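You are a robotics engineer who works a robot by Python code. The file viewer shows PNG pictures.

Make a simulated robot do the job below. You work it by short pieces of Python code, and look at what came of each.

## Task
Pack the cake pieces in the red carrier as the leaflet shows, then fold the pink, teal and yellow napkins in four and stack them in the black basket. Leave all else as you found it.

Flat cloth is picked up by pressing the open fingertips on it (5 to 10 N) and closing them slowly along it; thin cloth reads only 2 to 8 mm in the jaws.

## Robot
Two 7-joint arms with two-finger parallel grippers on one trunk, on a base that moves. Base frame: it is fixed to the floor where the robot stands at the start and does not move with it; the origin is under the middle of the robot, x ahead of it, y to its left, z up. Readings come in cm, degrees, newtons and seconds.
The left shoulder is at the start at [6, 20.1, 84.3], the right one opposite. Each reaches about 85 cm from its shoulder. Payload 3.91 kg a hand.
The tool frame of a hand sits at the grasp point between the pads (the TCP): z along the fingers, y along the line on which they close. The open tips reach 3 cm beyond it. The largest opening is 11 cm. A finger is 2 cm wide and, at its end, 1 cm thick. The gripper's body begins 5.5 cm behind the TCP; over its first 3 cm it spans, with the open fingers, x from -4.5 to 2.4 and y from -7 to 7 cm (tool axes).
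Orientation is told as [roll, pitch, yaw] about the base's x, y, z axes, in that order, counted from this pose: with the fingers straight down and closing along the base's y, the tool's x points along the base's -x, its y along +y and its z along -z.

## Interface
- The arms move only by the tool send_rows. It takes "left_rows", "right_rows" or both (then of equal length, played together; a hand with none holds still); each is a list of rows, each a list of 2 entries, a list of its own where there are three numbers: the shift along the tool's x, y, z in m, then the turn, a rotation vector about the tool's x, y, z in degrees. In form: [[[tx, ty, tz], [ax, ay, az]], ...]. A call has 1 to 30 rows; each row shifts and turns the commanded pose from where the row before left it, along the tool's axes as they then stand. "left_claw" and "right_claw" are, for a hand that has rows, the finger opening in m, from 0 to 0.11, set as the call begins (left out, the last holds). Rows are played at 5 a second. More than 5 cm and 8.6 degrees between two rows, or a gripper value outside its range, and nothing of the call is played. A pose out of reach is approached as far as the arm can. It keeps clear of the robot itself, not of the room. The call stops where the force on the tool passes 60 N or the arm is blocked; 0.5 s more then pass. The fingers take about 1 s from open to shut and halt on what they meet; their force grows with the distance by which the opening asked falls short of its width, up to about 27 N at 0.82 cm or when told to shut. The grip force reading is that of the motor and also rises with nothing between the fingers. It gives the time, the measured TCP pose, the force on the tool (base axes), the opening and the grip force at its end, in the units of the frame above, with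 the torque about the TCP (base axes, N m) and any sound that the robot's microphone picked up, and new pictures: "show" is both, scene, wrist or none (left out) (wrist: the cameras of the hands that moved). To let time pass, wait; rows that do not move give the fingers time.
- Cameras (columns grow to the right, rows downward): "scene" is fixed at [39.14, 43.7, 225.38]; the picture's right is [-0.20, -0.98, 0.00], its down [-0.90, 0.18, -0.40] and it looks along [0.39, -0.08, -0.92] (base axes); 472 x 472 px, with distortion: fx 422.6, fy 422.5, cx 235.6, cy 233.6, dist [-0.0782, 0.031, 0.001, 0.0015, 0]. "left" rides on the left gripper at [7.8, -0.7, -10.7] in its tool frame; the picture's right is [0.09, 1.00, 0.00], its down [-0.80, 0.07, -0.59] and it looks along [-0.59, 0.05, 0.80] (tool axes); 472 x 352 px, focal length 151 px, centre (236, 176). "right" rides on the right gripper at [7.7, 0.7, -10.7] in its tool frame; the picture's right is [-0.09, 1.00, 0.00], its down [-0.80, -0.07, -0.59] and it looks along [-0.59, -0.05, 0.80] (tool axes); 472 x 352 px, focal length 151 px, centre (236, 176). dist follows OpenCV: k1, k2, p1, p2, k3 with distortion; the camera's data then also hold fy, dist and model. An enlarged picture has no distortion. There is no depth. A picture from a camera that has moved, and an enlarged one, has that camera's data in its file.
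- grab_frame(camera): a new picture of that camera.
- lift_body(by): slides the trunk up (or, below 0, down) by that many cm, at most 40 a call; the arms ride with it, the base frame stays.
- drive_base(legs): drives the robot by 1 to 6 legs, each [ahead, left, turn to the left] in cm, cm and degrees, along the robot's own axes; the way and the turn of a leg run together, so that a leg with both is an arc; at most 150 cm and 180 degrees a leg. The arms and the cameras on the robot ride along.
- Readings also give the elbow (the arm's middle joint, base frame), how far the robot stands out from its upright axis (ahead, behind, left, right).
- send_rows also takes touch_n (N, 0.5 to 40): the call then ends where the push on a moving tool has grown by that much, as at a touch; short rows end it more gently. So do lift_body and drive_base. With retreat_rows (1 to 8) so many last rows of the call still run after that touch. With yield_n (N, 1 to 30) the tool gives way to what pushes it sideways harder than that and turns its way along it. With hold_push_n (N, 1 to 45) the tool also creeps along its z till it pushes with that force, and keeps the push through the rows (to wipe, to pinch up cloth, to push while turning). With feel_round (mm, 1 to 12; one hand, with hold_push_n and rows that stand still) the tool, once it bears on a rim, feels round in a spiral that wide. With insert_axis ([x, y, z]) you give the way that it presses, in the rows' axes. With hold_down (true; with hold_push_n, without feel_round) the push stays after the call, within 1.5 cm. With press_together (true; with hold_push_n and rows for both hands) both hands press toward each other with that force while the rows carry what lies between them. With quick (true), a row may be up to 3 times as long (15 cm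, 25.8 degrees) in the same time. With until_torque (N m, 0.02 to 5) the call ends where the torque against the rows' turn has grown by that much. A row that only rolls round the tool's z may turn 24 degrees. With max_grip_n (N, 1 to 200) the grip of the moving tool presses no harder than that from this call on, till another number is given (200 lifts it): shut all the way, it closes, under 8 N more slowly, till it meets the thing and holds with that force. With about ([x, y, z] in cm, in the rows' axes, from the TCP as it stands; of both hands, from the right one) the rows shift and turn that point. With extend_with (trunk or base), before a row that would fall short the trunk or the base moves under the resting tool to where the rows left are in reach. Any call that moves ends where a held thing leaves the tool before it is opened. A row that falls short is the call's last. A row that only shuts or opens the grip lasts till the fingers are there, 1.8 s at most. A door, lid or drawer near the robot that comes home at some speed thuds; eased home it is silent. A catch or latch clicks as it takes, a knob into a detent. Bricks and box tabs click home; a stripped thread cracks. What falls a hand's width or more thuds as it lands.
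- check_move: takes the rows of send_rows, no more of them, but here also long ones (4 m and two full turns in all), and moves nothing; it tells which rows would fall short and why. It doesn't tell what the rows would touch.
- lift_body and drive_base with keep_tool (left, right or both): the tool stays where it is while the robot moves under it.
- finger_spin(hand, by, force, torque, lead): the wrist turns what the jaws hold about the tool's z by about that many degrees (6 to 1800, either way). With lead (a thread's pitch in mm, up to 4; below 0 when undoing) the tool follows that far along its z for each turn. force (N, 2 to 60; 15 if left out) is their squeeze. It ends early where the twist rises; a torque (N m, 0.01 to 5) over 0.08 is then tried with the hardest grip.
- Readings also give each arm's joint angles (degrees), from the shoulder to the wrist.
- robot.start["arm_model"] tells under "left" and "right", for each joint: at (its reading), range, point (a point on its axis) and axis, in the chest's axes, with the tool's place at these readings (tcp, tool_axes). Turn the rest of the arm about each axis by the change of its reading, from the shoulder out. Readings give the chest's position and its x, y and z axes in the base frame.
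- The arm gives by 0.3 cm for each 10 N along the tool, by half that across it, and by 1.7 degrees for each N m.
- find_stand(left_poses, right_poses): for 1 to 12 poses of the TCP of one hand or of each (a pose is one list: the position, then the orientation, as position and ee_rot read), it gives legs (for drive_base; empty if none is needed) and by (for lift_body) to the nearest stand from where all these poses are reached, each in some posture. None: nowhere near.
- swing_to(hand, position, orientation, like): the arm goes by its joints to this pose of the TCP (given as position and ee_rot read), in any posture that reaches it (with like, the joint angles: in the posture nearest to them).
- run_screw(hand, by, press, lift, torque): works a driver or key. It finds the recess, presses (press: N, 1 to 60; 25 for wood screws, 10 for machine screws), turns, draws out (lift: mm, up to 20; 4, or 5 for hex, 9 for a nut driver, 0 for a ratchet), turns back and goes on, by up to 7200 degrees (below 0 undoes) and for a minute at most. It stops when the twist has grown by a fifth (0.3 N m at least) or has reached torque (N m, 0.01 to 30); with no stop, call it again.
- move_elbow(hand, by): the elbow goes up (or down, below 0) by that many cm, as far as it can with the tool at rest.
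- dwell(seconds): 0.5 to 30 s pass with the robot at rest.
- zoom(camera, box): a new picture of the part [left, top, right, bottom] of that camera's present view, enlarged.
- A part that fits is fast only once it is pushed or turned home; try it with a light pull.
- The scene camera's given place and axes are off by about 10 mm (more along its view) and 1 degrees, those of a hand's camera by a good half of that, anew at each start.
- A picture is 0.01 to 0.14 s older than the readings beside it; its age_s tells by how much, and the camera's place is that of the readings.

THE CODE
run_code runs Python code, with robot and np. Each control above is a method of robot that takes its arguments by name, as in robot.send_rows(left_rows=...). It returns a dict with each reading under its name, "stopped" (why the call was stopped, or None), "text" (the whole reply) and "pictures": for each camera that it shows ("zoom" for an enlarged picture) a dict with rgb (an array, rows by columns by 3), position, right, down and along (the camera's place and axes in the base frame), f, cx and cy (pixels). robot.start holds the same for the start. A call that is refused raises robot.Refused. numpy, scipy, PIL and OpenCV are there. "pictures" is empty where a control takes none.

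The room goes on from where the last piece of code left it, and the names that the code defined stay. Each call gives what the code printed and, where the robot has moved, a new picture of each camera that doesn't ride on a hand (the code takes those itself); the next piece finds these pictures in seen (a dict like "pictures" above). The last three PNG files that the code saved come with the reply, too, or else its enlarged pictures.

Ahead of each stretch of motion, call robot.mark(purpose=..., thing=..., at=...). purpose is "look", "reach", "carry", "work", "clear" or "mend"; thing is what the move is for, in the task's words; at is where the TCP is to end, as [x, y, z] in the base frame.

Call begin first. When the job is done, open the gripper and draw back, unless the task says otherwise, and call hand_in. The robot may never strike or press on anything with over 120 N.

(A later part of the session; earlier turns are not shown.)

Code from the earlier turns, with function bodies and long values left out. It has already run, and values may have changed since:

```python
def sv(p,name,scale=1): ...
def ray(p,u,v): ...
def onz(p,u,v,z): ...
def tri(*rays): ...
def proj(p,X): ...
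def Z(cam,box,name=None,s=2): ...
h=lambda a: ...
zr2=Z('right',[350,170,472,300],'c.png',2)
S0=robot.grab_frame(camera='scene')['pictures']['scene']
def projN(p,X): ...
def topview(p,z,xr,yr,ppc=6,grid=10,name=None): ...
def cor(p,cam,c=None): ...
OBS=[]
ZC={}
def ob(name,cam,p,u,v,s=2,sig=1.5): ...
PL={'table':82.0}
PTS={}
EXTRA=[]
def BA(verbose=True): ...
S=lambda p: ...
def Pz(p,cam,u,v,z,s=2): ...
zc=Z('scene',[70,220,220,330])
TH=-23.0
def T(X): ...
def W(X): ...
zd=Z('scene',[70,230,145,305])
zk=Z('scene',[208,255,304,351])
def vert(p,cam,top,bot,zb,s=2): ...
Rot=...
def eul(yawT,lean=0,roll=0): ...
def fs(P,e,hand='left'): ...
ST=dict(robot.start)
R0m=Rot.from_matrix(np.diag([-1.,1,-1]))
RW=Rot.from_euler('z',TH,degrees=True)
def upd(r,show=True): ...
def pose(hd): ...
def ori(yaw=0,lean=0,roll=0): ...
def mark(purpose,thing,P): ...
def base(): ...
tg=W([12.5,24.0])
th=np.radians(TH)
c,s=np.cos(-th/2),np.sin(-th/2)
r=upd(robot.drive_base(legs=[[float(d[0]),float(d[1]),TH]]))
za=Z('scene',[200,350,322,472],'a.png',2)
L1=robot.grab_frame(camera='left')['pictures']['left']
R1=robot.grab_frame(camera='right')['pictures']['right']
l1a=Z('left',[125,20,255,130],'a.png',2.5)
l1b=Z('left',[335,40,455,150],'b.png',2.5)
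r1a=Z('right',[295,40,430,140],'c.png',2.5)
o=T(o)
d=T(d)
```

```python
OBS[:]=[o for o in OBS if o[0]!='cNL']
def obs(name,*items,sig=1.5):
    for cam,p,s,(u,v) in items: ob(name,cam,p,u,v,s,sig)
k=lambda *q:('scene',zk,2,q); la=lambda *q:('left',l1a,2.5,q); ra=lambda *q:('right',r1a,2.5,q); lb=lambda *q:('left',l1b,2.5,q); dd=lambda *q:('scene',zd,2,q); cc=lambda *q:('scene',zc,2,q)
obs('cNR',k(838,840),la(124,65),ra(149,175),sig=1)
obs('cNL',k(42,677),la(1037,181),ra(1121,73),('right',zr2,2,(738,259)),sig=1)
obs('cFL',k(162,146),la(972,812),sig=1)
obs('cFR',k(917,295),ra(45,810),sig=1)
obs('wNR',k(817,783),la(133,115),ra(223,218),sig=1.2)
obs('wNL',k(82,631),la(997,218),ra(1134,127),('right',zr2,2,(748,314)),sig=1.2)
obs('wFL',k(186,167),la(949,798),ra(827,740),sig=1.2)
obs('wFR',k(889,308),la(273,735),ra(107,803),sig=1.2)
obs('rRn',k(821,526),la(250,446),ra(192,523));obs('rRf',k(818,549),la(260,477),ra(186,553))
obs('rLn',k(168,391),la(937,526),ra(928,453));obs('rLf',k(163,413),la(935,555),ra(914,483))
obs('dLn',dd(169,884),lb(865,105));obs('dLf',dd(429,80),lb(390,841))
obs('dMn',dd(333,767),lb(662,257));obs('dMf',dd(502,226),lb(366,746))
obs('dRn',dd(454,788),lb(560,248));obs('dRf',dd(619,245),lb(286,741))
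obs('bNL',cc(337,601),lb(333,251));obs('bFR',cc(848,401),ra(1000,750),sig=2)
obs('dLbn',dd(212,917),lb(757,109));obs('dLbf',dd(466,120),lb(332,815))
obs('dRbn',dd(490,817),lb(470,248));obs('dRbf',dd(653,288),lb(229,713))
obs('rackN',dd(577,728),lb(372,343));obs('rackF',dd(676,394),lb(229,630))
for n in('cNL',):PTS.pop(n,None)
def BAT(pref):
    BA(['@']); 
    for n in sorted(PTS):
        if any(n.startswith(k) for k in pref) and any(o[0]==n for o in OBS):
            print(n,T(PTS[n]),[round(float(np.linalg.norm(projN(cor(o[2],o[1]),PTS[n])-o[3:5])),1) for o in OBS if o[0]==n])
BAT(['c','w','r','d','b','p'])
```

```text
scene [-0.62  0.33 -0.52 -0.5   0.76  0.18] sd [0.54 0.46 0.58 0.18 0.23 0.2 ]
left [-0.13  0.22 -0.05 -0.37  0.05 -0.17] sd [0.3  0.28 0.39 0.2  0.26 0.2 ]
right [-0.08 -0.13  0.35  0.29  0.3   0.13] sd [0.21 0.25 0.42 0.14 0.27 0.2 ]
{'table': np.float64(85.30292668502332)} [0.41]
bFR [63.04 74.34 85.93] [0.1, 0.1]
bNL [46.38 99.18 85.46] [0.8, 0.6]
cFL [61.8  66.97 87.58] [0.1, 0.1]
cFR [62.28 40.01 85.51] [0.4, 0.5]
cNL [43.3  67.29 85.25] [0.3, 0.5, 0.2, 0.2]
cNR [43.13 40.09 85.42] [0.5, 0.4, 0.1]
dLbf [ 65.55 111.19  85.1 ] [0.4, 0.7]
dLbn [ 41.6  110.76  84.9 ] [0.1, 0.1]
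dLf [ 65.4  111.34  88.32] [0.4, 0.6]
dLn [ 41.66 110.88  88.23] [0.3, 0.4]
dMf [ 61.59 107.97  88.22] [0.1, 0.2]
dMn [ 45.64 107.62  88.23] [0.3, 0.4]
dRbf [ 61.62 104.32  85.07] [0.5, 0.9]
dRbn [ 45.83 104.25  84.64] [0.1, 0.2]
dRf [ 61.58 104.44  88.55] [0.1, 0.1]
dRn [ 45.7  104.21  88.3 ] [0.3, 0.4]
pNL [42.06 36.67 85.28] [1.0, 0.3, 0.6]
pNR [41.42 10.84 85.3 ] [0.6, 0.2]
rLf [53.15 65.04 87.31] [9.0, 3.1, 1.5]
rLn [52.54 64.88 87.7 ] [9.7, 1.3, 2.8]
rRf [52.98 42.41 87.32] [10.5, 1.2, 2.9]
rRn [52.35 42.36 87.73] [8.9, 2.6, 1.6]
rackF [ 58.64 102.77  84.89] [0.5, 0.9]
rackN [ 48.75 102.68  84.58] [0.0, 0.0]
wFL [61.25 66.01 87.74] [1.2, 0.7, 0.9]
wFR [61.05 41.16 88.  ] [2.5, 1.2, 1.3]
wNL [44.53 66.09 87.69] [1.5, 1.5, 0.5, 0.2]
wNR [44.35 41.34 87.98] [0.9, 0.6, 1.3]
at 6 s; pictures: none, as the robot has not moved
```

```python
OBS[:]=[o for o in OBS if not(o[0] in('rRn','rRf','rLn','rLf') and o[1]=='scene')]
obs('rRf',k(821,526));obs('rRn',k(818,549));obs('rLf',k(168,391));obs('rLn',k(163,413))
PL.update(flange=85.5,wall=87.9,dtop=88.4,rib=87.5)
for n in('cNR','cNL','cFL','cFR'):ZC[n]='flange'
for n in('wNR','wNL','wFL','wFR'):ZC[n]='wall'
for n in('dLn','dLf','dMn','dMf','dRn','dRf'):ZC[n]='dtop'
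for n in('rRn','rRf','rLn','rLf'):ZC[n]='rib'
BAT(['c','w','r','d'])
r=upd(robot.drive_base(legs=[[3.2,5.7,0.1]]));print(base(),T(r['chest position']))
from scipy.spatial.transform import Slerp
def plan(start,wps,step=3.5,ang=7.5,blend=6.0,ease=True,n=None):
    """start,wps: (P,R). returns list of (P,R) samples with rounded corners"""
    K=[start]+[(np.array(p,float),r) for p,r in wps]
    Ps=np.array([q[0] for q in K]);Rs=Rot.concatenate([q[1] for q in K])
    seg=np.array([max(np.linalg.norm(Ps[i+1]-Ps[i]),np.degrees((Rs[i].inv()*Rs[i+1]).magnitude())*step/ang,1e-3) for i in range(len(K)-1)])
    s=np.concatenate([[0],np.cumsum(seg)]);sl=Slerp(s,Rs)
    lin=lambda t:(np.array([np.interp(t,s,Ps[:,j]) for j in range(3)]),sl(min(max(t,0),s[-1])))
    def at(t):
        for i in range(1,len(K)-1):
            b=min(blend,seg[i-1]*.5,seg[i]*.5)
            if abs(t-s[i])<b:
                w=(t-s[i]+b)/(2*b);A,B,C=lin(s[i]-b),K[i],lin(s[i]+b)
                P=(1-w)**2*A[0]+2*w*(1-w)*B[0]+w*w*C[0]
                a=(B[1].inv()*A[1]).as_rotvec();c=(B[1].inv()*C[1]).as_rotvec()
                return P,B[1]*Rot.from_rotvec((1-w)**2*a+w*w*c)
        return lin(t)
    if n is None: n=max(1,int(np.ceil(s[-1]/step))+(2 if ease and s[-1]>1.5 else 0))
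    w=np.ones(n)
    if ease and n>=5: w[0]=w[-1]=.35;w[1]=w[-2]=.75
    elif ease and n>=3: w[0]=w[-1]=.5
    ts=np.cumsum(w)/w.sum()*s[-1]
    return [at(t) for t in ts]
def torows(start,samples):
    rows=[];P,R=start
    for Q,Sx in samples:
        rows.append([[float(a) for a in R.inv().apply(Q-P)/100],[float(a) for a in np.degrees((R.inv()*Sx).as_rotvec())]]);P,R=Q,Sx
    return rows
def chk(hd,wps,start=None):
    st=pose(hd); 
    rows=torows(st,[(np.array(p,float),r) for p,r in wps])
    print(robot.check_move(**{hd+'_rows':rows})['text'])
for u,lean in [(46,15),(46,20),(47,25),(50,30),(52,35)]:
    print(u,lean);chk('left',[([u,100,100],ori(0,lean)),([u,110.9,95],ori(0,lean)),([u,110.9,89],ori(0,lean))])
```

```text
scene [-0.54  0.14 -0.45 -0.56  0.68  0.15] sd [0.52 0.43 0.57 0.17 0.22 0.2 ]
left [-0.07  0.25  0.02 -0.34  0.16 -0.19] sd [0.29 0.28 0.39 0.18 0.24 0.2 ]
right [-0.14 -0.12  0.43  0.3   0.45  0.19] sd [0.2  0.25 0.41 0.14 0.23 0.19]
{'table': np.float64(85.15565237890223), 'flange': np.float64(85.31052918396828), 'wall': np.float64(87.79150853911342), 'dtop': np.float64(88.33623306392741), 'rib': np.float64(87.45943848560462)} [0.4  0.41 0.4  0.52 0.41]
cFL [62.5  67.26 85.31] [0.5, 0.6]
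cFR [62.37 40.14 85.32] [0.4, 0.4]
cNL [43.32 67.4  85.29] [0.4, 0.3, 0.1, 0.2]
cNR [43.17 40.2  85.32] [0.7, 0.4, 0.3]
dLbf [ 65.49 111.31  85.16] [0.4, 0.7]
dLbn [ 41.56 110.87  84.96] [0.1, 0.1]
dLf [ 65.36 111.48  88.34] [0.4, 0.7]
dLn [ 41.63 110.96  88.33] [0.3, 0.5]
dMf [ 61.53 108.06  88.33] [0.2, 0.3]
dMn [ 45.6  107.7   88.33] [0.4, 0.4]
dRbf [ 61.58 104.44  85.13] [0.5, 0.9]
dRbn [ 45.8  104.36  84.69] [0.1, 0.2]
dRf [ 61.61 104.67  88.36] [0.5, 0.9]
dRn [ 45.67 104.32  88.34] [0.2, 0.4]
rLf [53.29 65.1  87.47] [1.0, 0.6, 0.2]
rLn [52.47 65.1  87.47] [0.7, 0.8, 0.5]
rRf [53.13 42.52 87.43] [1.1, 1.1, 1.1]
rRn [52.27 42.49 87.46] [0.5, 0.6, 0.4]
rackF [ 58.6  102.89  84.94] [0.5, 0.9]
rackN [ 48.71 102.79  84.63] [0.0, 0.0]
wFL [61.26 66.13 87.77] [1.3, 0.8, 1.1]
wFR [61.14 41.28 87.82] [2.4, 1.3, 1.5]
wNL [44.55 66.2  87.74] [1.3, 1.5, 0.8, 0.2]
wNR [44.39 41.45 87.83] [1.2, 0.5, 1.6]
t=7.5 stopped=stopped in leg 1: the robot was blocked (the scanner: something stands in the base's way); the commanded pose is now the measured one
 left T[ 55.08  66.13 123.89] e[-0.2  0.  -0.2] F[0.3 0.1 0.3] open 11.00 grip 0.1
 right T[ 50.2   19.79 123.94] e[-0.1  0.1 -0.3] F[-0.4 -0.4  0.1] open 11.00 grip 0.1
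 stops so far: 1
 stopped in leg 1: the robot was blocked (the scanner: something stands in the base's way); the commanded pose is now the measured one
[12.39 23.91  0.  ] [ 12.84  24.07 108.21]
46 15
left hand would fall short: row 2, 3 (row 2: joint 4 at its end (1 is at the shoulder); short by 6.7 cm and 0.0 degrees; no clear posture reaches the last pose from here; it does with the base 14.1 cm ahead and 14.1 to the left; with extend_with the robot looks for a place from which the rows are in reach)
46 20
left hand would fall short: row 2, 3 (row 2: joint 4 at its end (1 is at the shoulder); short by 6.0 cm and 0.0 degrees; no clear posture reaches the last pose from here; it does with the base 0.0 cm ahead and 10.0 to the left; it does with the tool turned by [26.0, -11.0, 10.0] degrees about the base axes; with extend_with the robot looks for a place from which the rows are in reach)
47 25
left hand would fall short: row 2, 3 (row 2: joint 4 at its end (1 is at the shoulder); short by 5.6 cm and 0.0 degrees; no clear posture reaches the last pose from here; it does with the base 0.0 cm ahead and 10.0 to the left; it does with the tool turned by [25.0, -11.0, 13.0] degrees about the base axes; with extend_with the robot looks for a place from which the rows are in reach)
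50 30
left hand would fall short: row 2, 3 (row 2: joint 4 at its end (1 is at the shoulder); short by 6.1 cm and 0.0 degrees; no clear posture reaches the last pose from here; it does with the base 14.1 cm ahead and 14.1 to the left; with extend_with the robot looks for a place from which the rows are in reach)
52 35
left hand would fall short: row 2, 3 (row 2: joint 4 at its end (1 is at the shoulder); short by 6.1 cm and 0.0 degrees; no clear posture reaches the last pose from here; it does with the base 14.1 cm ahead and 14.1 to the left; with extend_with the robot looks for a place from which the rows are in reach)
at 7 s; pictures: scene
```

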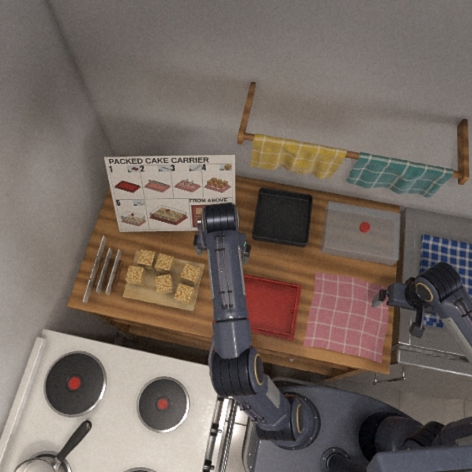

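```python
r=upd(robot.drive_base(legs=[[0,6.0,0]]));print(base(),T(r['chest position']))
for u,lean in [(45,20),(45,25),(45,30),(46,35),(48,40)]:
    print(u,lean);chk('left',[([u,100,100],ori(0,lean)),([u,111,95],ori(0,lean)),([u,111,89],ori(0,lean))])
za=Z('scene',[200,350,322,472],'a.png',2)
```

```text
t=10.9 stopped=stopped in leg 1: the robot was blocked (the scanner: something stands in the base's way); the commanded pose is now the measured one
 left T[ 55.1   70.96 123.89] e[-0.2  0.  -0.2] F[0.2 0.5 0.2] open 11.00 grip 0.0
 right T[ 50.21  24.63 123.95] e[-0.1  0.1 -0.3] F[-0.3 -0.3 -0.1] open 11.00 grip 0.0
 stops so far: 2
 stopped in leg 1: the robot was blocked (the scanner: something stands in the base's way); the commanded pose is now the measured one
[12.57 28.89 -0.4 ] [ 12.85  28.9  108.21]
45 20
every row is in reach
45 25
every row is in reach
45 30
every row is in reach
46 35
every row is in reach
48 40
every row is in reach
at 11 s; pictures: scene, a.png
```

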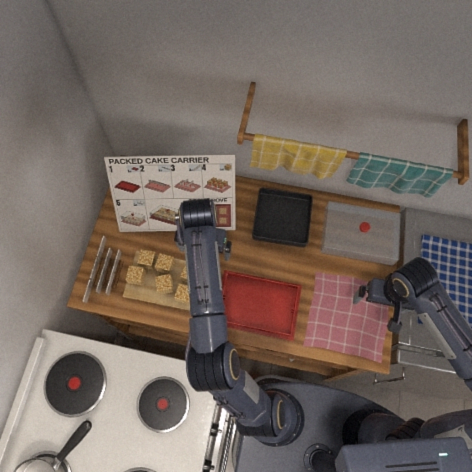

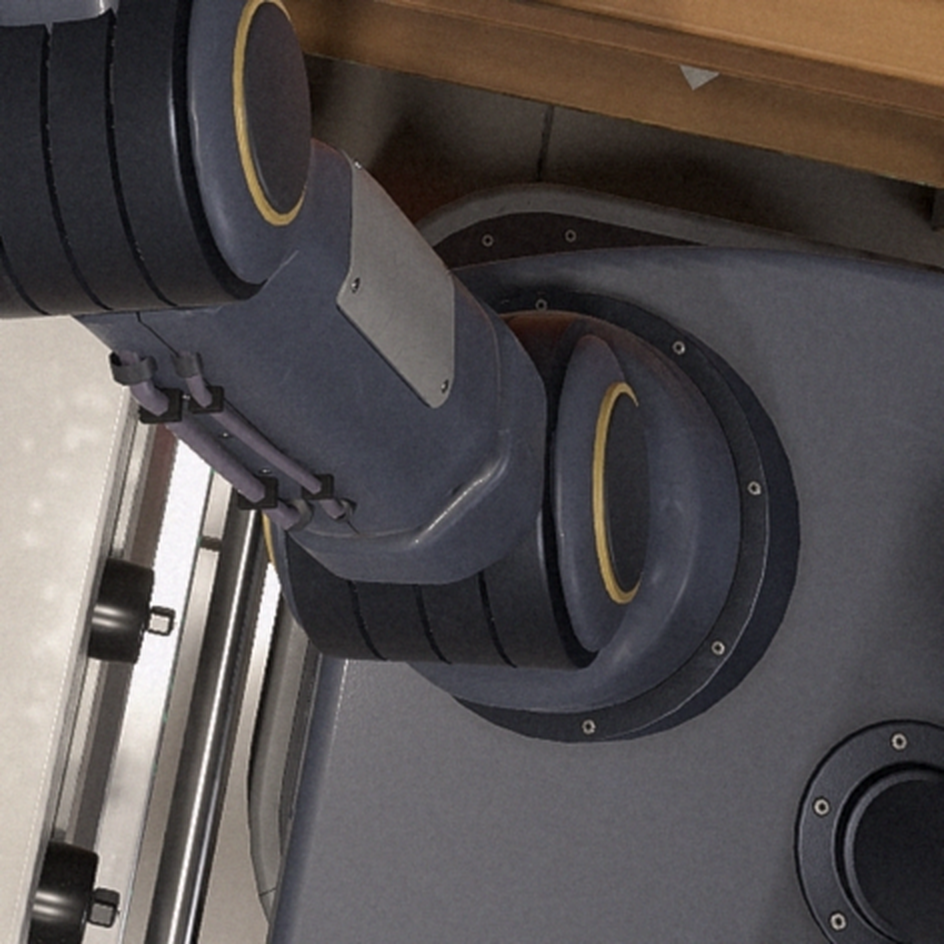

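```python
CMD={}
def cur(hd):
    m=pose(hd)
    if hd in CMD and np.linalg.norm(CMD[hd][0]-m[0])<0.6 and np.degrees((CMD[hd][1].inv()*m[1]).magnitude())<2: return CMD[hd]
    return m
def move(left=None,right=None,lc=None,rc=None,step=3.5,ang=7.5,blend=6.0,ease=True,n=None,hold=0,pre=0,show=True,**kw):
    W_={h_:w for h_,w in(('left',left),('right',right)) if w is not None}
    st={h_:cur(h_) for h_ in W_}
    if n is None: n=max(len(plan(st[h_],w,step,ang,blend,ease)) if w else 0 for h_,w in W_.items())
    args={};last={}
    for h_,w in W_.items():
        sm=plan(st[h_],w,step,ang,blend,ease,n) if w else [st[h_]]*n
        sm=[st[h_]]*pre+sm; sm=sm+[sm[-1] if sm else st[h_]]*hold
        args[h_+'_rows']=torows(st[h_],sm);last[h_]=sm[-1]
    if lc is not None: args['left_claw']=lc/100
    if rc is not None: args['right_claw']=rc/100
    r=robot.send_rows(**args,**kw)
    upd(r,show)
    for h_ in W_:
        if r['stopped'] or 'hold_push_n' in kw or 'yield_n' in kw: CMD.pop(h_,None)
        else: CMD[h_]=last[h_]
    if show:
        print('  rows',len(next(iter(args.values()))),{h_:(ST[h_+'_joint angles'],list(np.round(T(ST[h_+'_elbow'])))) for h_ in W_})
    return r
def G(cam,name=None,s=2):
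    p=robot.grab_frame(camera=cam)['pictures'][cam]
    if name: sv(p,name,s)
    return p
def ZP(cam,X,half,name=None,s=2):
    """zoom round table-frame point(s)"""
    p=cor(G(cam),cam);uv=projN(p,np.array([W(x) for x in np.atleast_2d(X)]));c=(uv.min(0)+uv.max(0))/2
    H,Wd=p['rgb'].shape[:2];hw=max(half,(uv.max(0)-uv.min(0))[0]/2+8,((uv.max(0)-uv.min(0))[1]/2+8)*Wd/H);hh=hw*H/Wd
    c=np.clip(c,[hw,hh],[Wd-hw,H-hh]) if hw<Wd/2 else np.array([Wd/2,H/2])
    return Z(cam,[max(0,c[0]-hw),max(0,c[1]-hh),min(Wd,c[0]+hw),min(H,c[1]+hh)],name,s)
L2=G('left');R2=G('right')
mark('reach','long divider',[45,111,89.3])
oD=ori(1.0,30,3)
r=move(left=[([45,103,102],oD),([43.5,110.7,95],oD)],lc=2.0,step=4)
L3=G('left','a.png')
l3a=ZP('left',[[41.6,111,88.3],[56,111,88.3],[45,104,88]],40,'b.png',2.5)
```

```text
t=15.0 stopped=None
 left T[ 43.43 110.73  95.19] e[  3.  -29.8   1.1] F[0.2 0.2 0. ] open 2.03 grip 0.1
 right T[ 50.21  24.66 123.95] e[-0.1  0.1 -0.3] F[-0.3 -0.3  0. ] open 11.00 grip 0.0
 left joints allow a turn about the tool's z of: [90.0, -260.0]
 stops so far: 2
  rows 15 {'left': ([72.3, 50.0, -10.9, 33.8, 34.7, 69.1, -85.1], [np.float64(27.0), np.float64(79.0), np.float64(120.0)])}
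at 15 s; pictures: scene, a.png, b.png
```

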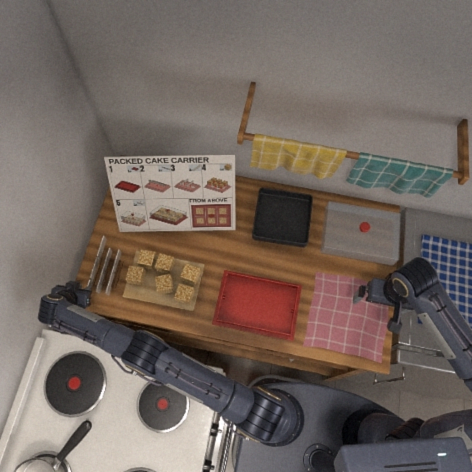

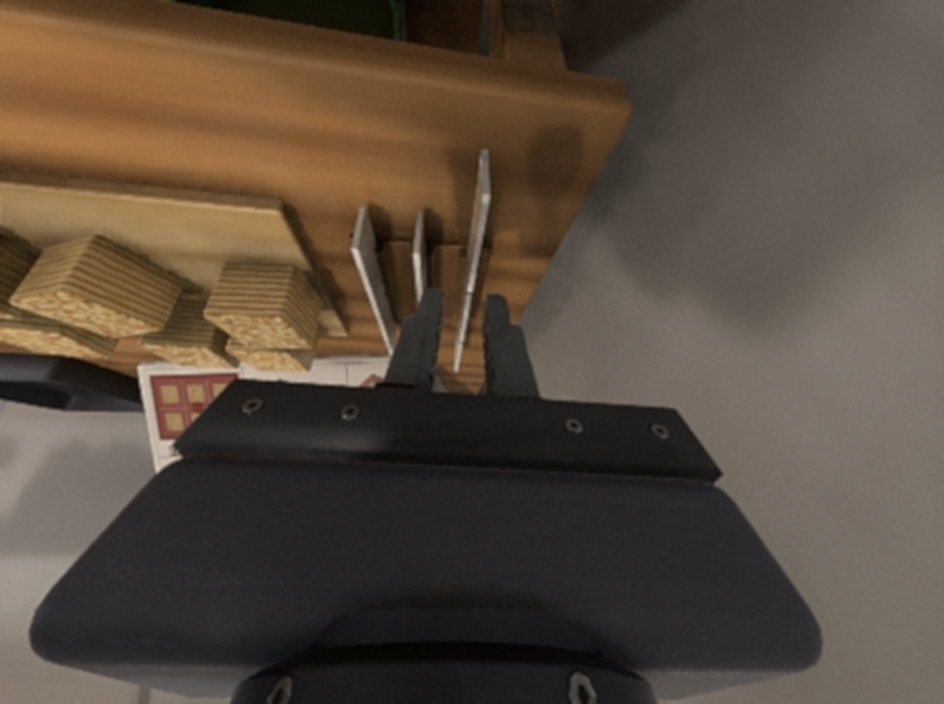

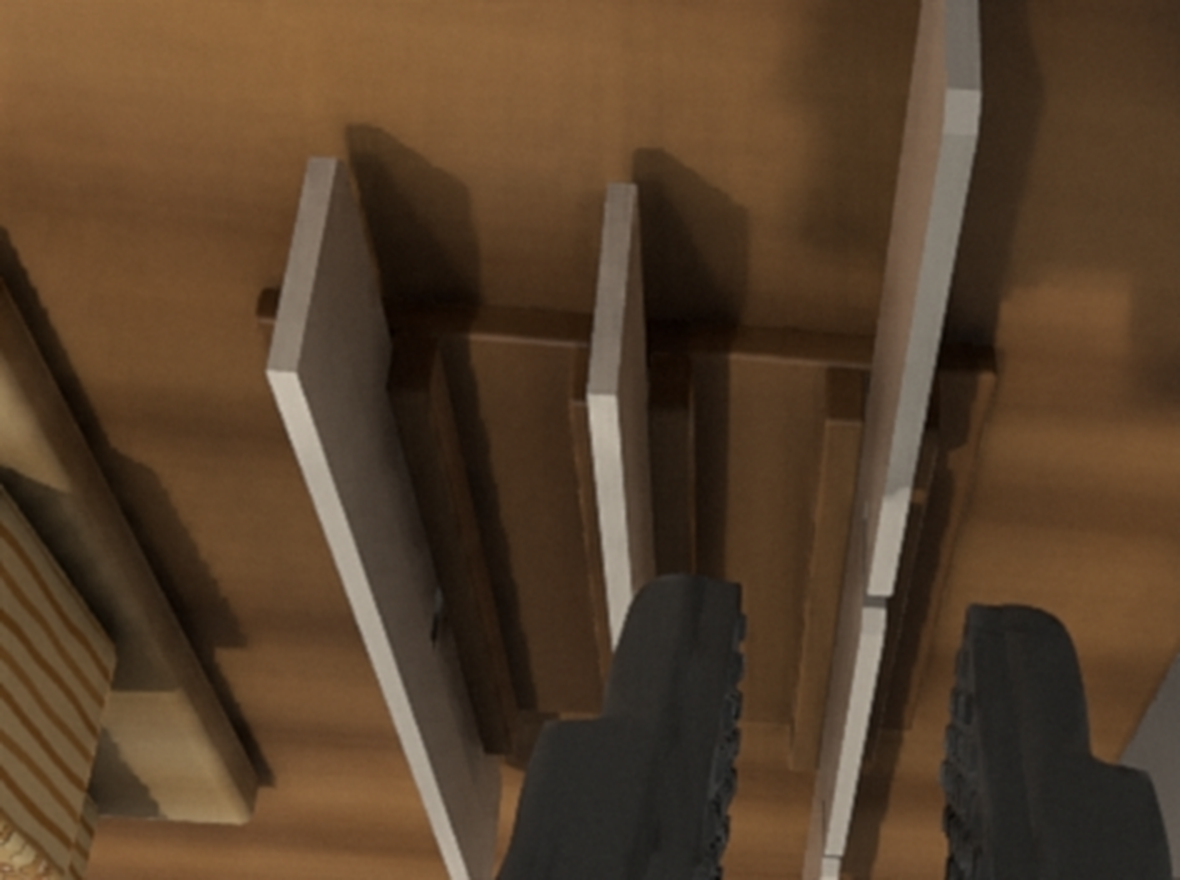

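```python
def toolpt(name,hd,p,s,uv,known,sig):
    P,R=pose(hd);ob(name,hd,p,*uv,s,1.0);PTS[name]=W(P+R.apply(known))
    EXTRA.append(lambda X,PLn,P=P,R=R:(R.inv().apply(T(X[name])-P)-np.array(known))/np.array(sig))
toolpt('fL1','left',l3a,2.5,(855,596),[0.9,0,3.0],[.2,.03,.15])
l3=lambda *q:('left',l3a,2.5,q)
obs('dRn',l3(283,372));obs('dMn',l3(602,394));obs('dLn',l3(961,112),sig=3);obs('dRbn',l3(337,159),sig=3)
obs('dLf',('left',L3,2,(456,371)),sig=1)
obs('dLbn',('left',L3,2,(482,150)),sig=1)
obs('bNL',('left',L3,2,(280,208)),sig=1)
obs('rackN',l3(258,320),sig=3)
BAT(['c','w','r','d','b'])
```

```text
scene [-0.95 -0.22 -1.03 -0.71  0.61  0.08] sd [0.45 0.37 0.32 0.15 0.19 0.15]
left [ 0.31  0.37 -0.36 -0.21  0.44 -0.21] sd [0.06 0.16 0.28 0.15 0.16 0.15]
right [ 0.11 -0.05  0.22  0.46  0.61  0.12] sd [0.16 0.2  0.35 0.11 0.21 0.15]
{'table': np.float64(85.2588179438129), 'flange': np.float64(85.40437129759708), 'wall': np.float64(87.88270485482015), 'dtop': np.float64(88.91026170299827), 'rib': np.float64(87.54390910043008)} [0.29 0.32 0.31 0.2  0.32]
bFR [62.8  75.02 86.08] [0.0, 0.0]
bNL [45.9  99.82 85.87] [1.5, 0.5, 0.8]
cFL [62.28 67.81 85.41] [0.3, 0.4]
cFR [62.19 40.59 85.41] [0.3, 0.4]
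cNL [43.02 67.92 85.4 ] [0.1, 0.2, 0.3, 0.3]
cNR [42.95 40.61 85.4 ] [0.6, 0.4, 0.3]
dLbf [ 65.03 111.79  85.78] [0.3, 0.5]
dLbn [ 41.12 111.37  85.48] [0.3, 0.4, 0.3]
dLf [ 64.92 111.98  88.91] [0.6, 0.9, 0.2]
dLn [ 41.19 111.49  88.85] [0.6, 0.6, 1.5]
dMf [ 61.1  108.55  88.9 ] [0.1, 0.2]
dMn [ 45.19 108.16  88.92] [0.7, 0.4, 0.2]
dRbf [ 61.14 104.92  85.72] [0.5, 0.8]
dRbn [ 45.41 104.78  85.49] [1.5, 1.1, 2.9]
dRf [ 61.18 105.16  88.93] [0.5, 0.9]
dRn [ 45.26 104.74  88.95] [0.7, 0.5, 0.4]
rLf [53.05 65.63 87.56] [0.8, 0.6, 0.1]
rLn [52.22 65.63 87.56] [0.5, 0.8, 0.6]
rRf [52.94 42.96 87.51] [1.3, 1.1, 1.2]
rRn [52.08 42.92 87.54] [0.6, 0.6, 0.5]
rackF [ 58.17 103.37  85.53] [0.6, 1.0]
rackN [ 48.3  103.2   85.41] [0.9, 1.0, 2.2]
wFL [61.05 66.68 87.86] [1.4, 1.1, 1.0]
wFR [60.98 41.74 87.89] [2.6, 1.3, 1.4]
wNL [44.26 66.71 87.85] [1.5, 1.8, 0.8, 0.1]
wNR [44.18 41.86 87.92] [1.1, 0.5, 1.5]
at 15 s; pictures: none, as the robot has not moved
```

```python
oD=ori(1.2,30,2)
r=move(left=[([45,111.5,89.8],oD)],step=2)
l4a=ZP('left',[[41.6,111,88.3],[56,111,88.3]],45,'b.png',2)
r=move(left=[],n=3,lc=0)
l4b=ZP('left',[[41.6,111,88.3],[56,111,88.3]],45,'c.png',2)
```

```text
t=16.4 stopped=None
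 left T[ 44.9  111.55  89.97] e[  2.4 -29.8   0.9] F[0.3 0.  0.2] open 2.03 grip 0.0
 right T[ 50.22  24.66 123.95] e[-0.1  0.1 -0.3] F[-0.3 -0.3 -0.1] open 11.00 grip 0.0
 left joints allow a turn about the tool's z of: [90.0, -260.0]
 stops so far: 2
  rows 5 {'left': ([72.7, 58.8, -10.2, 25.5, 34.7, 68.7, -84.4], [np.float64(28.0), np.float64(81.0), np.float64(115.0)])}
t=17.5 stopped=None
 left T[ 44.93 111.46  89.94] e[  1.8 -29.8   1.1] F[ 0.3 -0.2  0.1] open 0.23 grip 27.1
 right T[ 50.21  24.66 123.95] e[-0.1  0.1 -0.3] F[-0.3 -0.2 -0.1] open 11.00 grip 0.0
 left_mean force: [0.33, -0.04, 0.26]
 right_mean force: [-0.4, -0.15, -0.12]
 left joints allow a turn about the tool's z of: [90.0, -260.0]
 stops so far: 2
  rows 3 {'left': ([72.8, 59.2, -10.2, 24.6, 34.6, 69.6, -83.9], [np.float64(27.0), np.float64(81.0), np.float64(115.0)])}
at 18 s; pictures: scene, b.png, c.png
```

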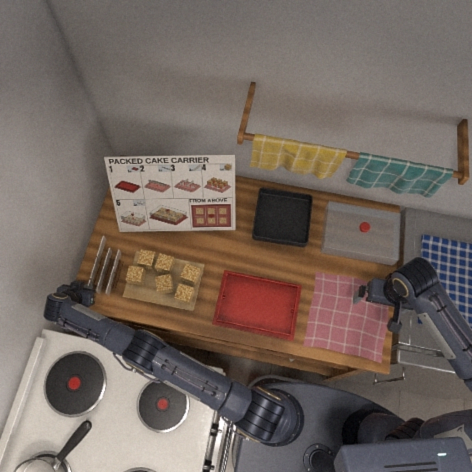

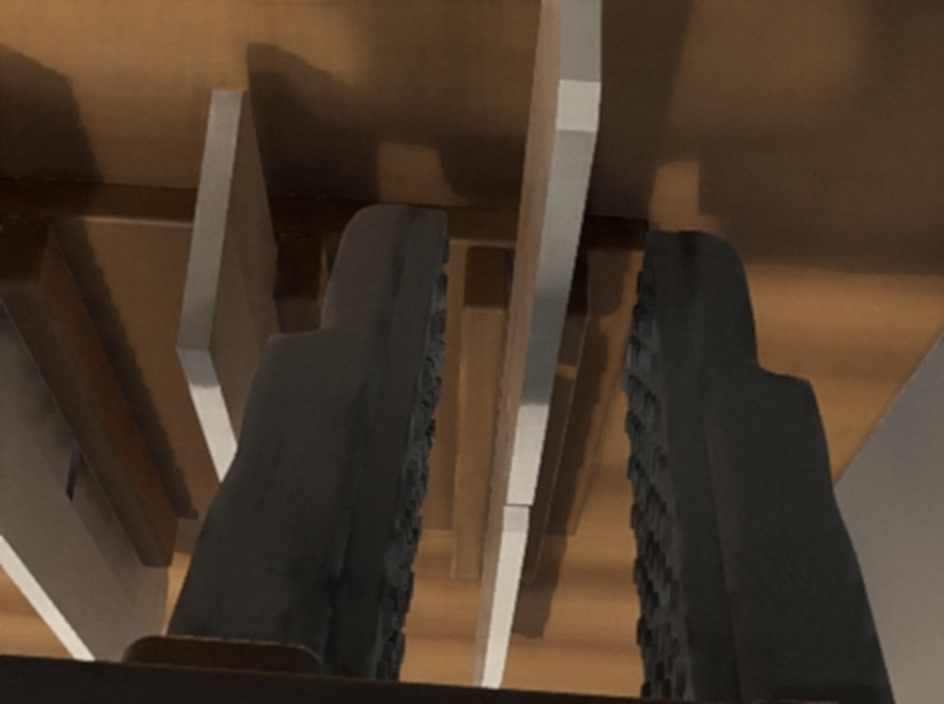

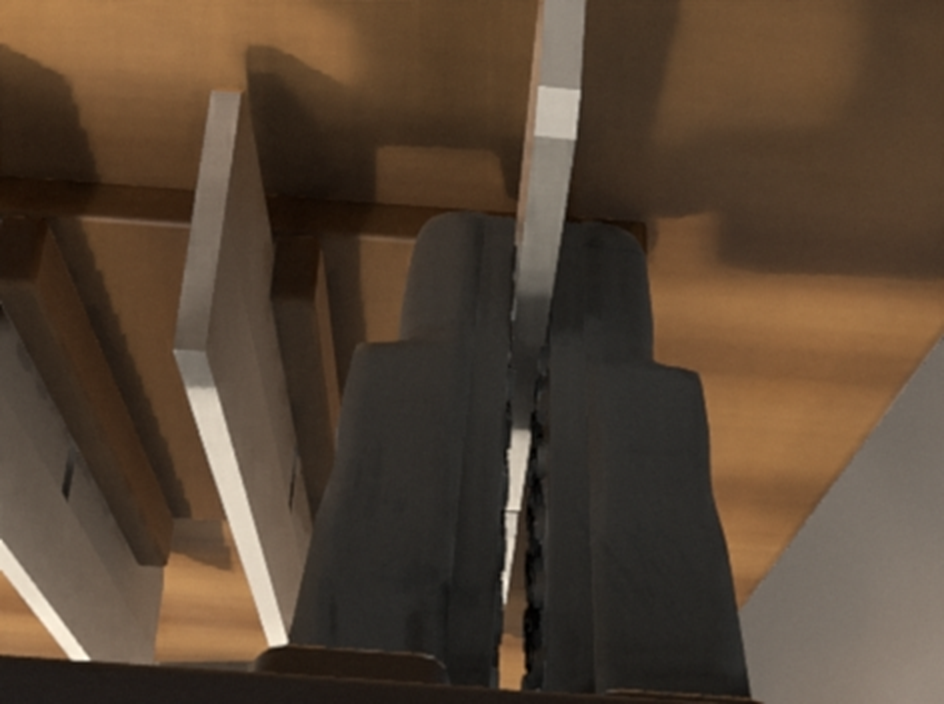

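```python
gP,gR=pose('left')
loc=lambda X,P=gP,R=gR:R.inv().apply(np.array(X)-P)
DL={n:loc(X) for n,X in dict(tn=[41.15,111.45,88.9],tf=[64.92,111.94,88.9],bn=[41.15,111.5,85.7],bf=[64.92,112.0,85.7]).items()}
print(DL)
oP=ori(-90.3,30,0)
wp=[([44.9,111.3,97.5],oD),([50,75,98.5],ori(-75,30,0)),([52.6,62.4,97],oP),([52.6,62.4,93.0],oP)]
chk('left',wp)
mark('carry','long divider',[52.6,62.4,89.7])
r=move(left=wp,step=3.5,blend=4)
sA=Z('scene',[208,255,304,351],'a.png')
L5=G('left','b.png')
r5=ZP('right',[[52.6,43,87.5],[52.6,66,87.5]],50,'c.png',2.5)
```

```text
{'tn': array([ 3.8 ,  0.1 , -0.97]), 'tf': array([-16.83,  -0.24,  10.84]), 'bn': array([5.39, 0.06, 1.8 ]), 'bf': array([-15.24,  -0.27,  13.61])}
every row is in reach
t=21.9 stopped=None
 left T[52.43 62.29 93.12] e[  0.  -29.8 -90.3] F[ 0.3  0.  -0.2] open 0.22 grip 26.5
 right T[ 50.21  24.65 123.95] e[-0.1  0.1 -0.3] F[-0.2 -0.3 -0.1] open 11.00 grip 0.1
 left joints allow a turn about the tool's z of: [100.0, -340.0]
 stops so far: 2
  rows 20 {'left': ([37.5, 26.9, 6.7, 101.9, 6.2, 56.6, -125.2], [np.float64(31.0), np.float64(68.0), np.float64(133.0)])}
at 22 s; pictures: scene, a.png, b.png, c.png
```

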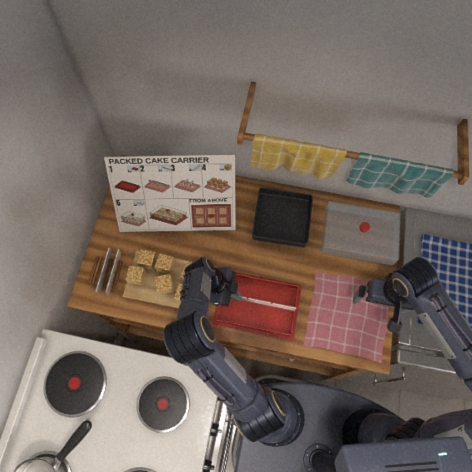

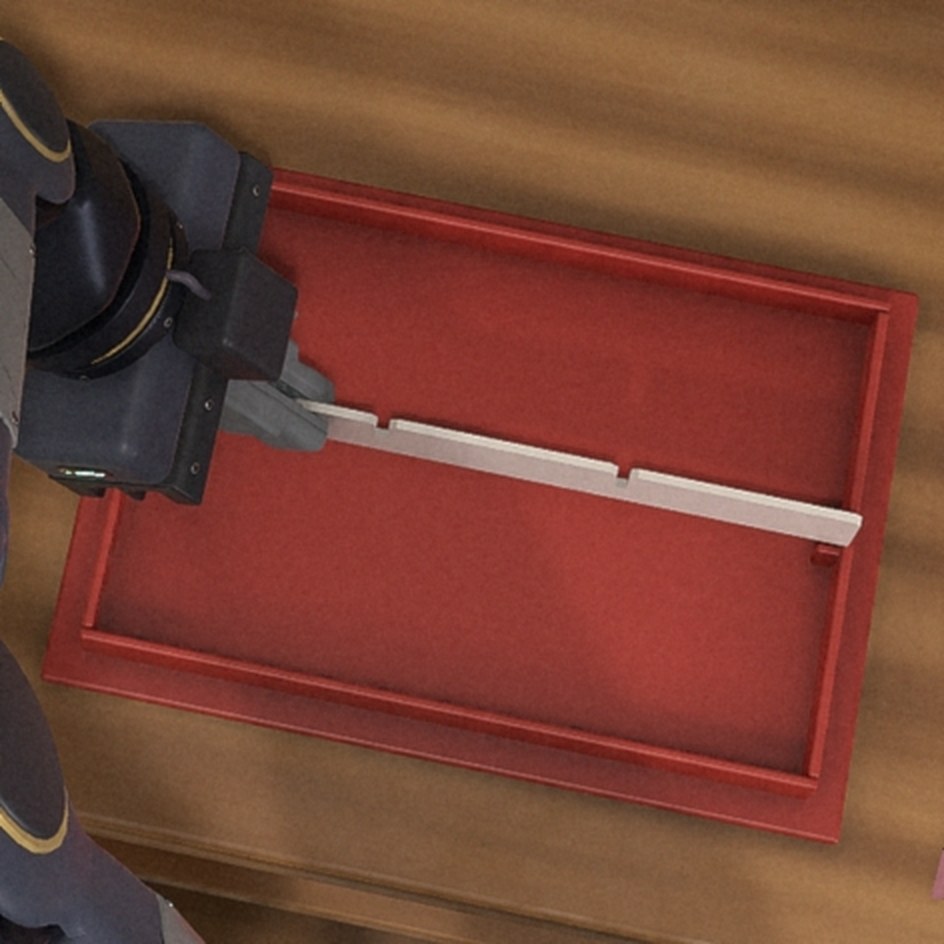

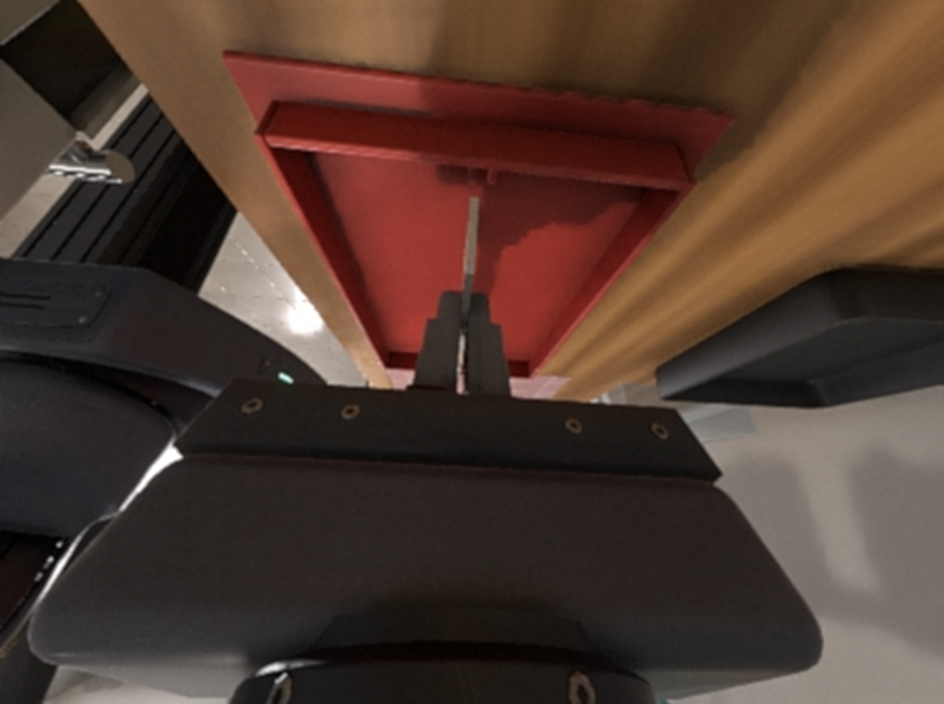

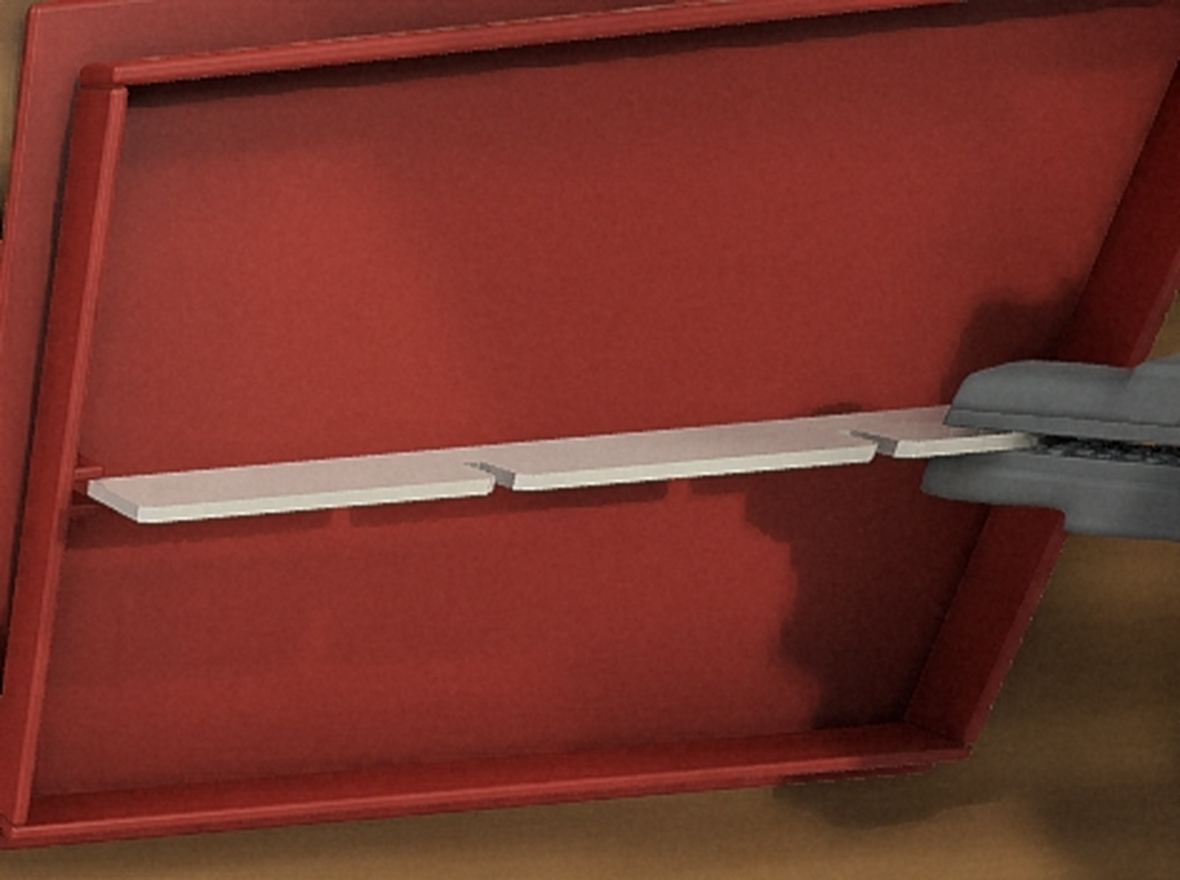

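```python
l5a=Z('left',[198,68,278,128],'a.png',2.5)
sB=Z('scene',[272,288,312,328],'b.png',2)
r5b=ZP('right',[[52.6,43,88.5]],20,'c.png',2.5)
print(sB['f'],r5b['f'],l5a['f'])
```

```text
4943.6 1769.3 884.7
at 22 s; pictures: a.png, b.png, c.png
```

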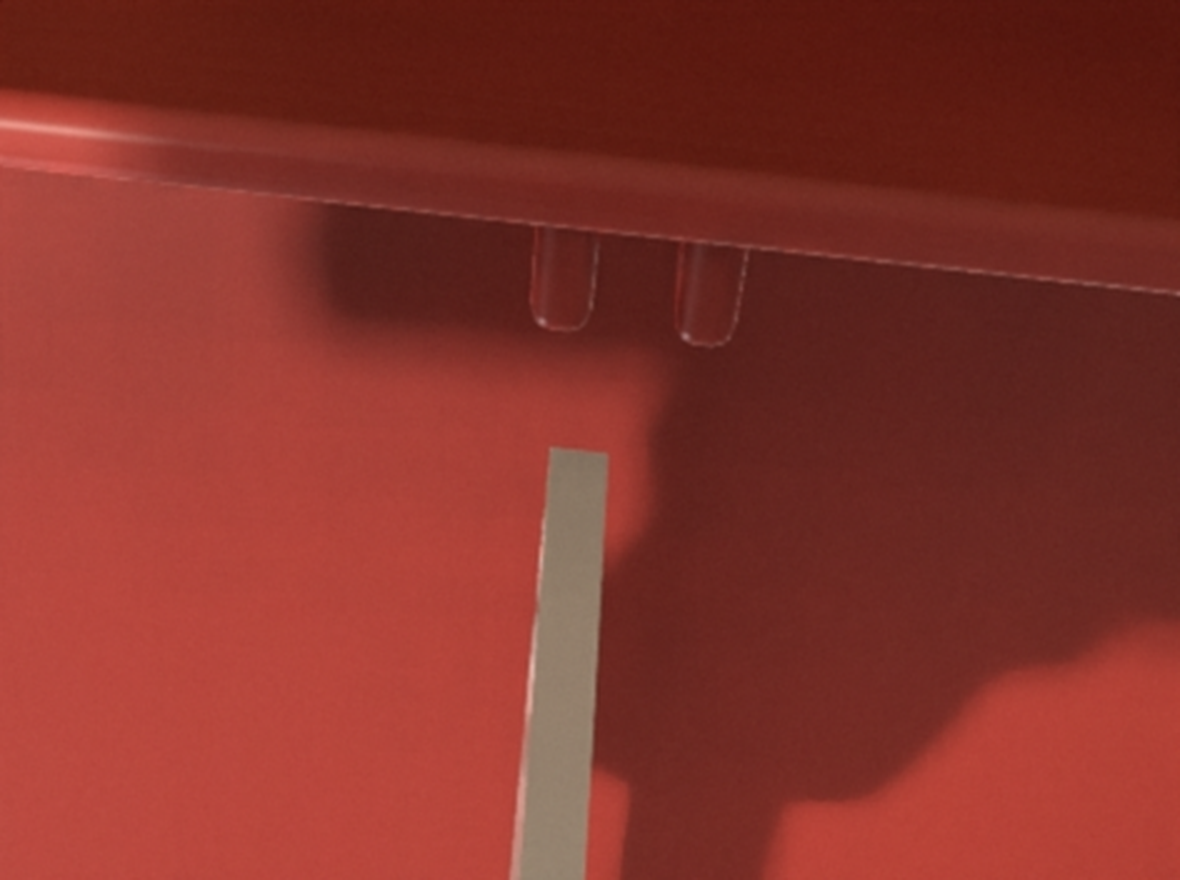

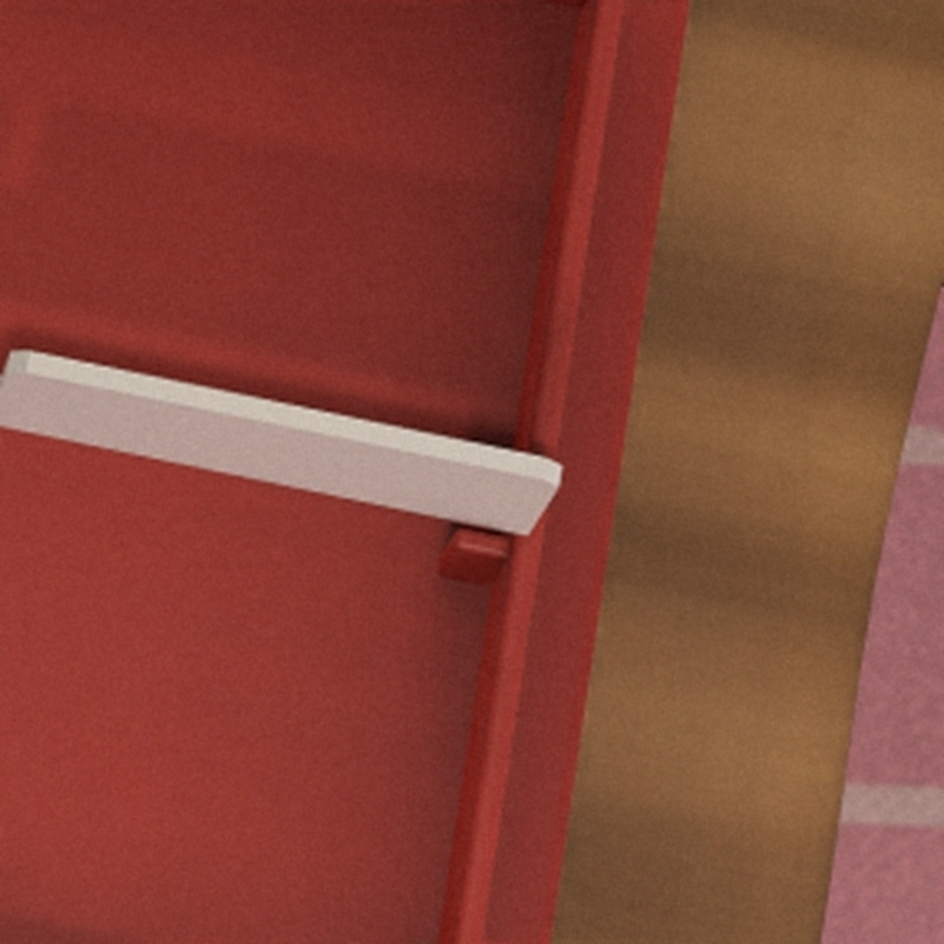

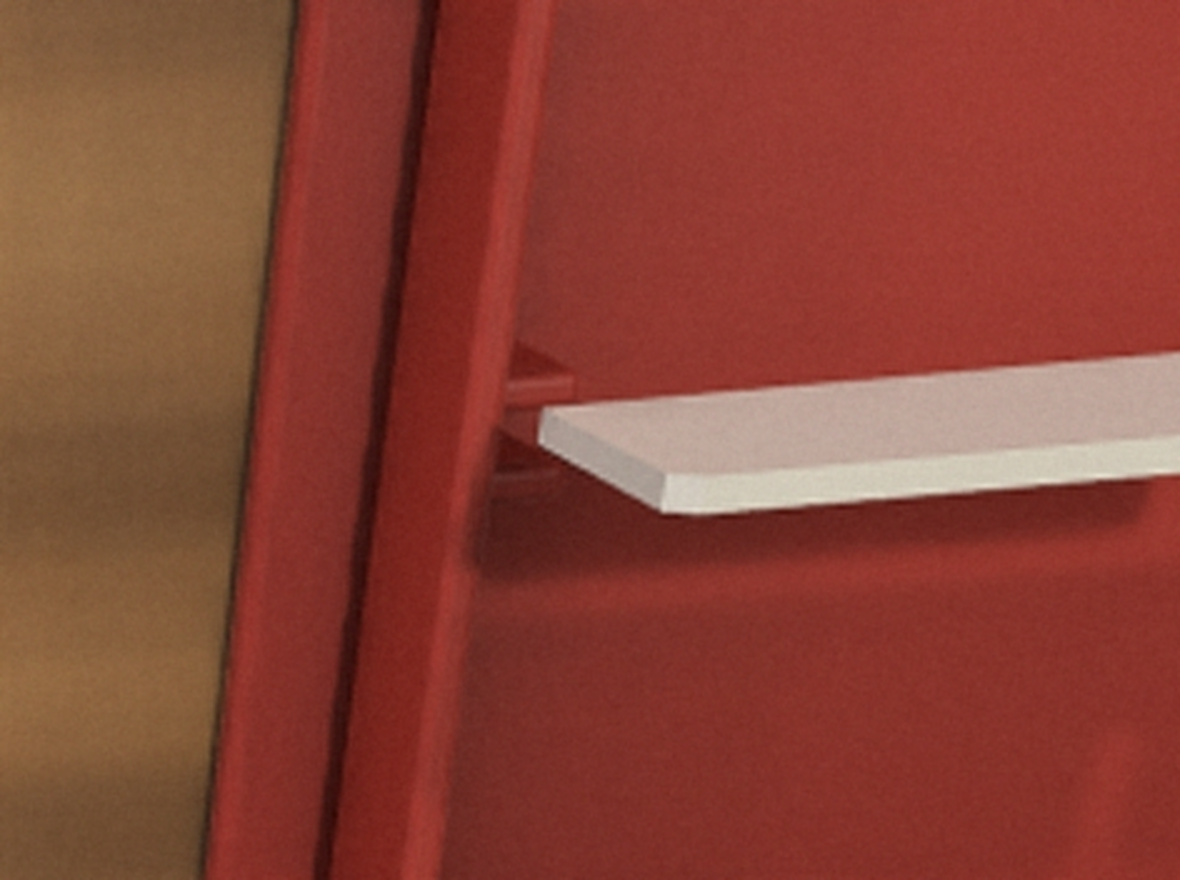

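```python
l5b=Z('left',[100,15,200,90],'a.png',2.5)
l5c=Z('left',[290,40,390,115],'b.png',2.5)
l5d=Z('left',[180,135,280,210],'c.png',2.5)
```

```text
at 22 s; pictures: a.png, b.png, c.png
```

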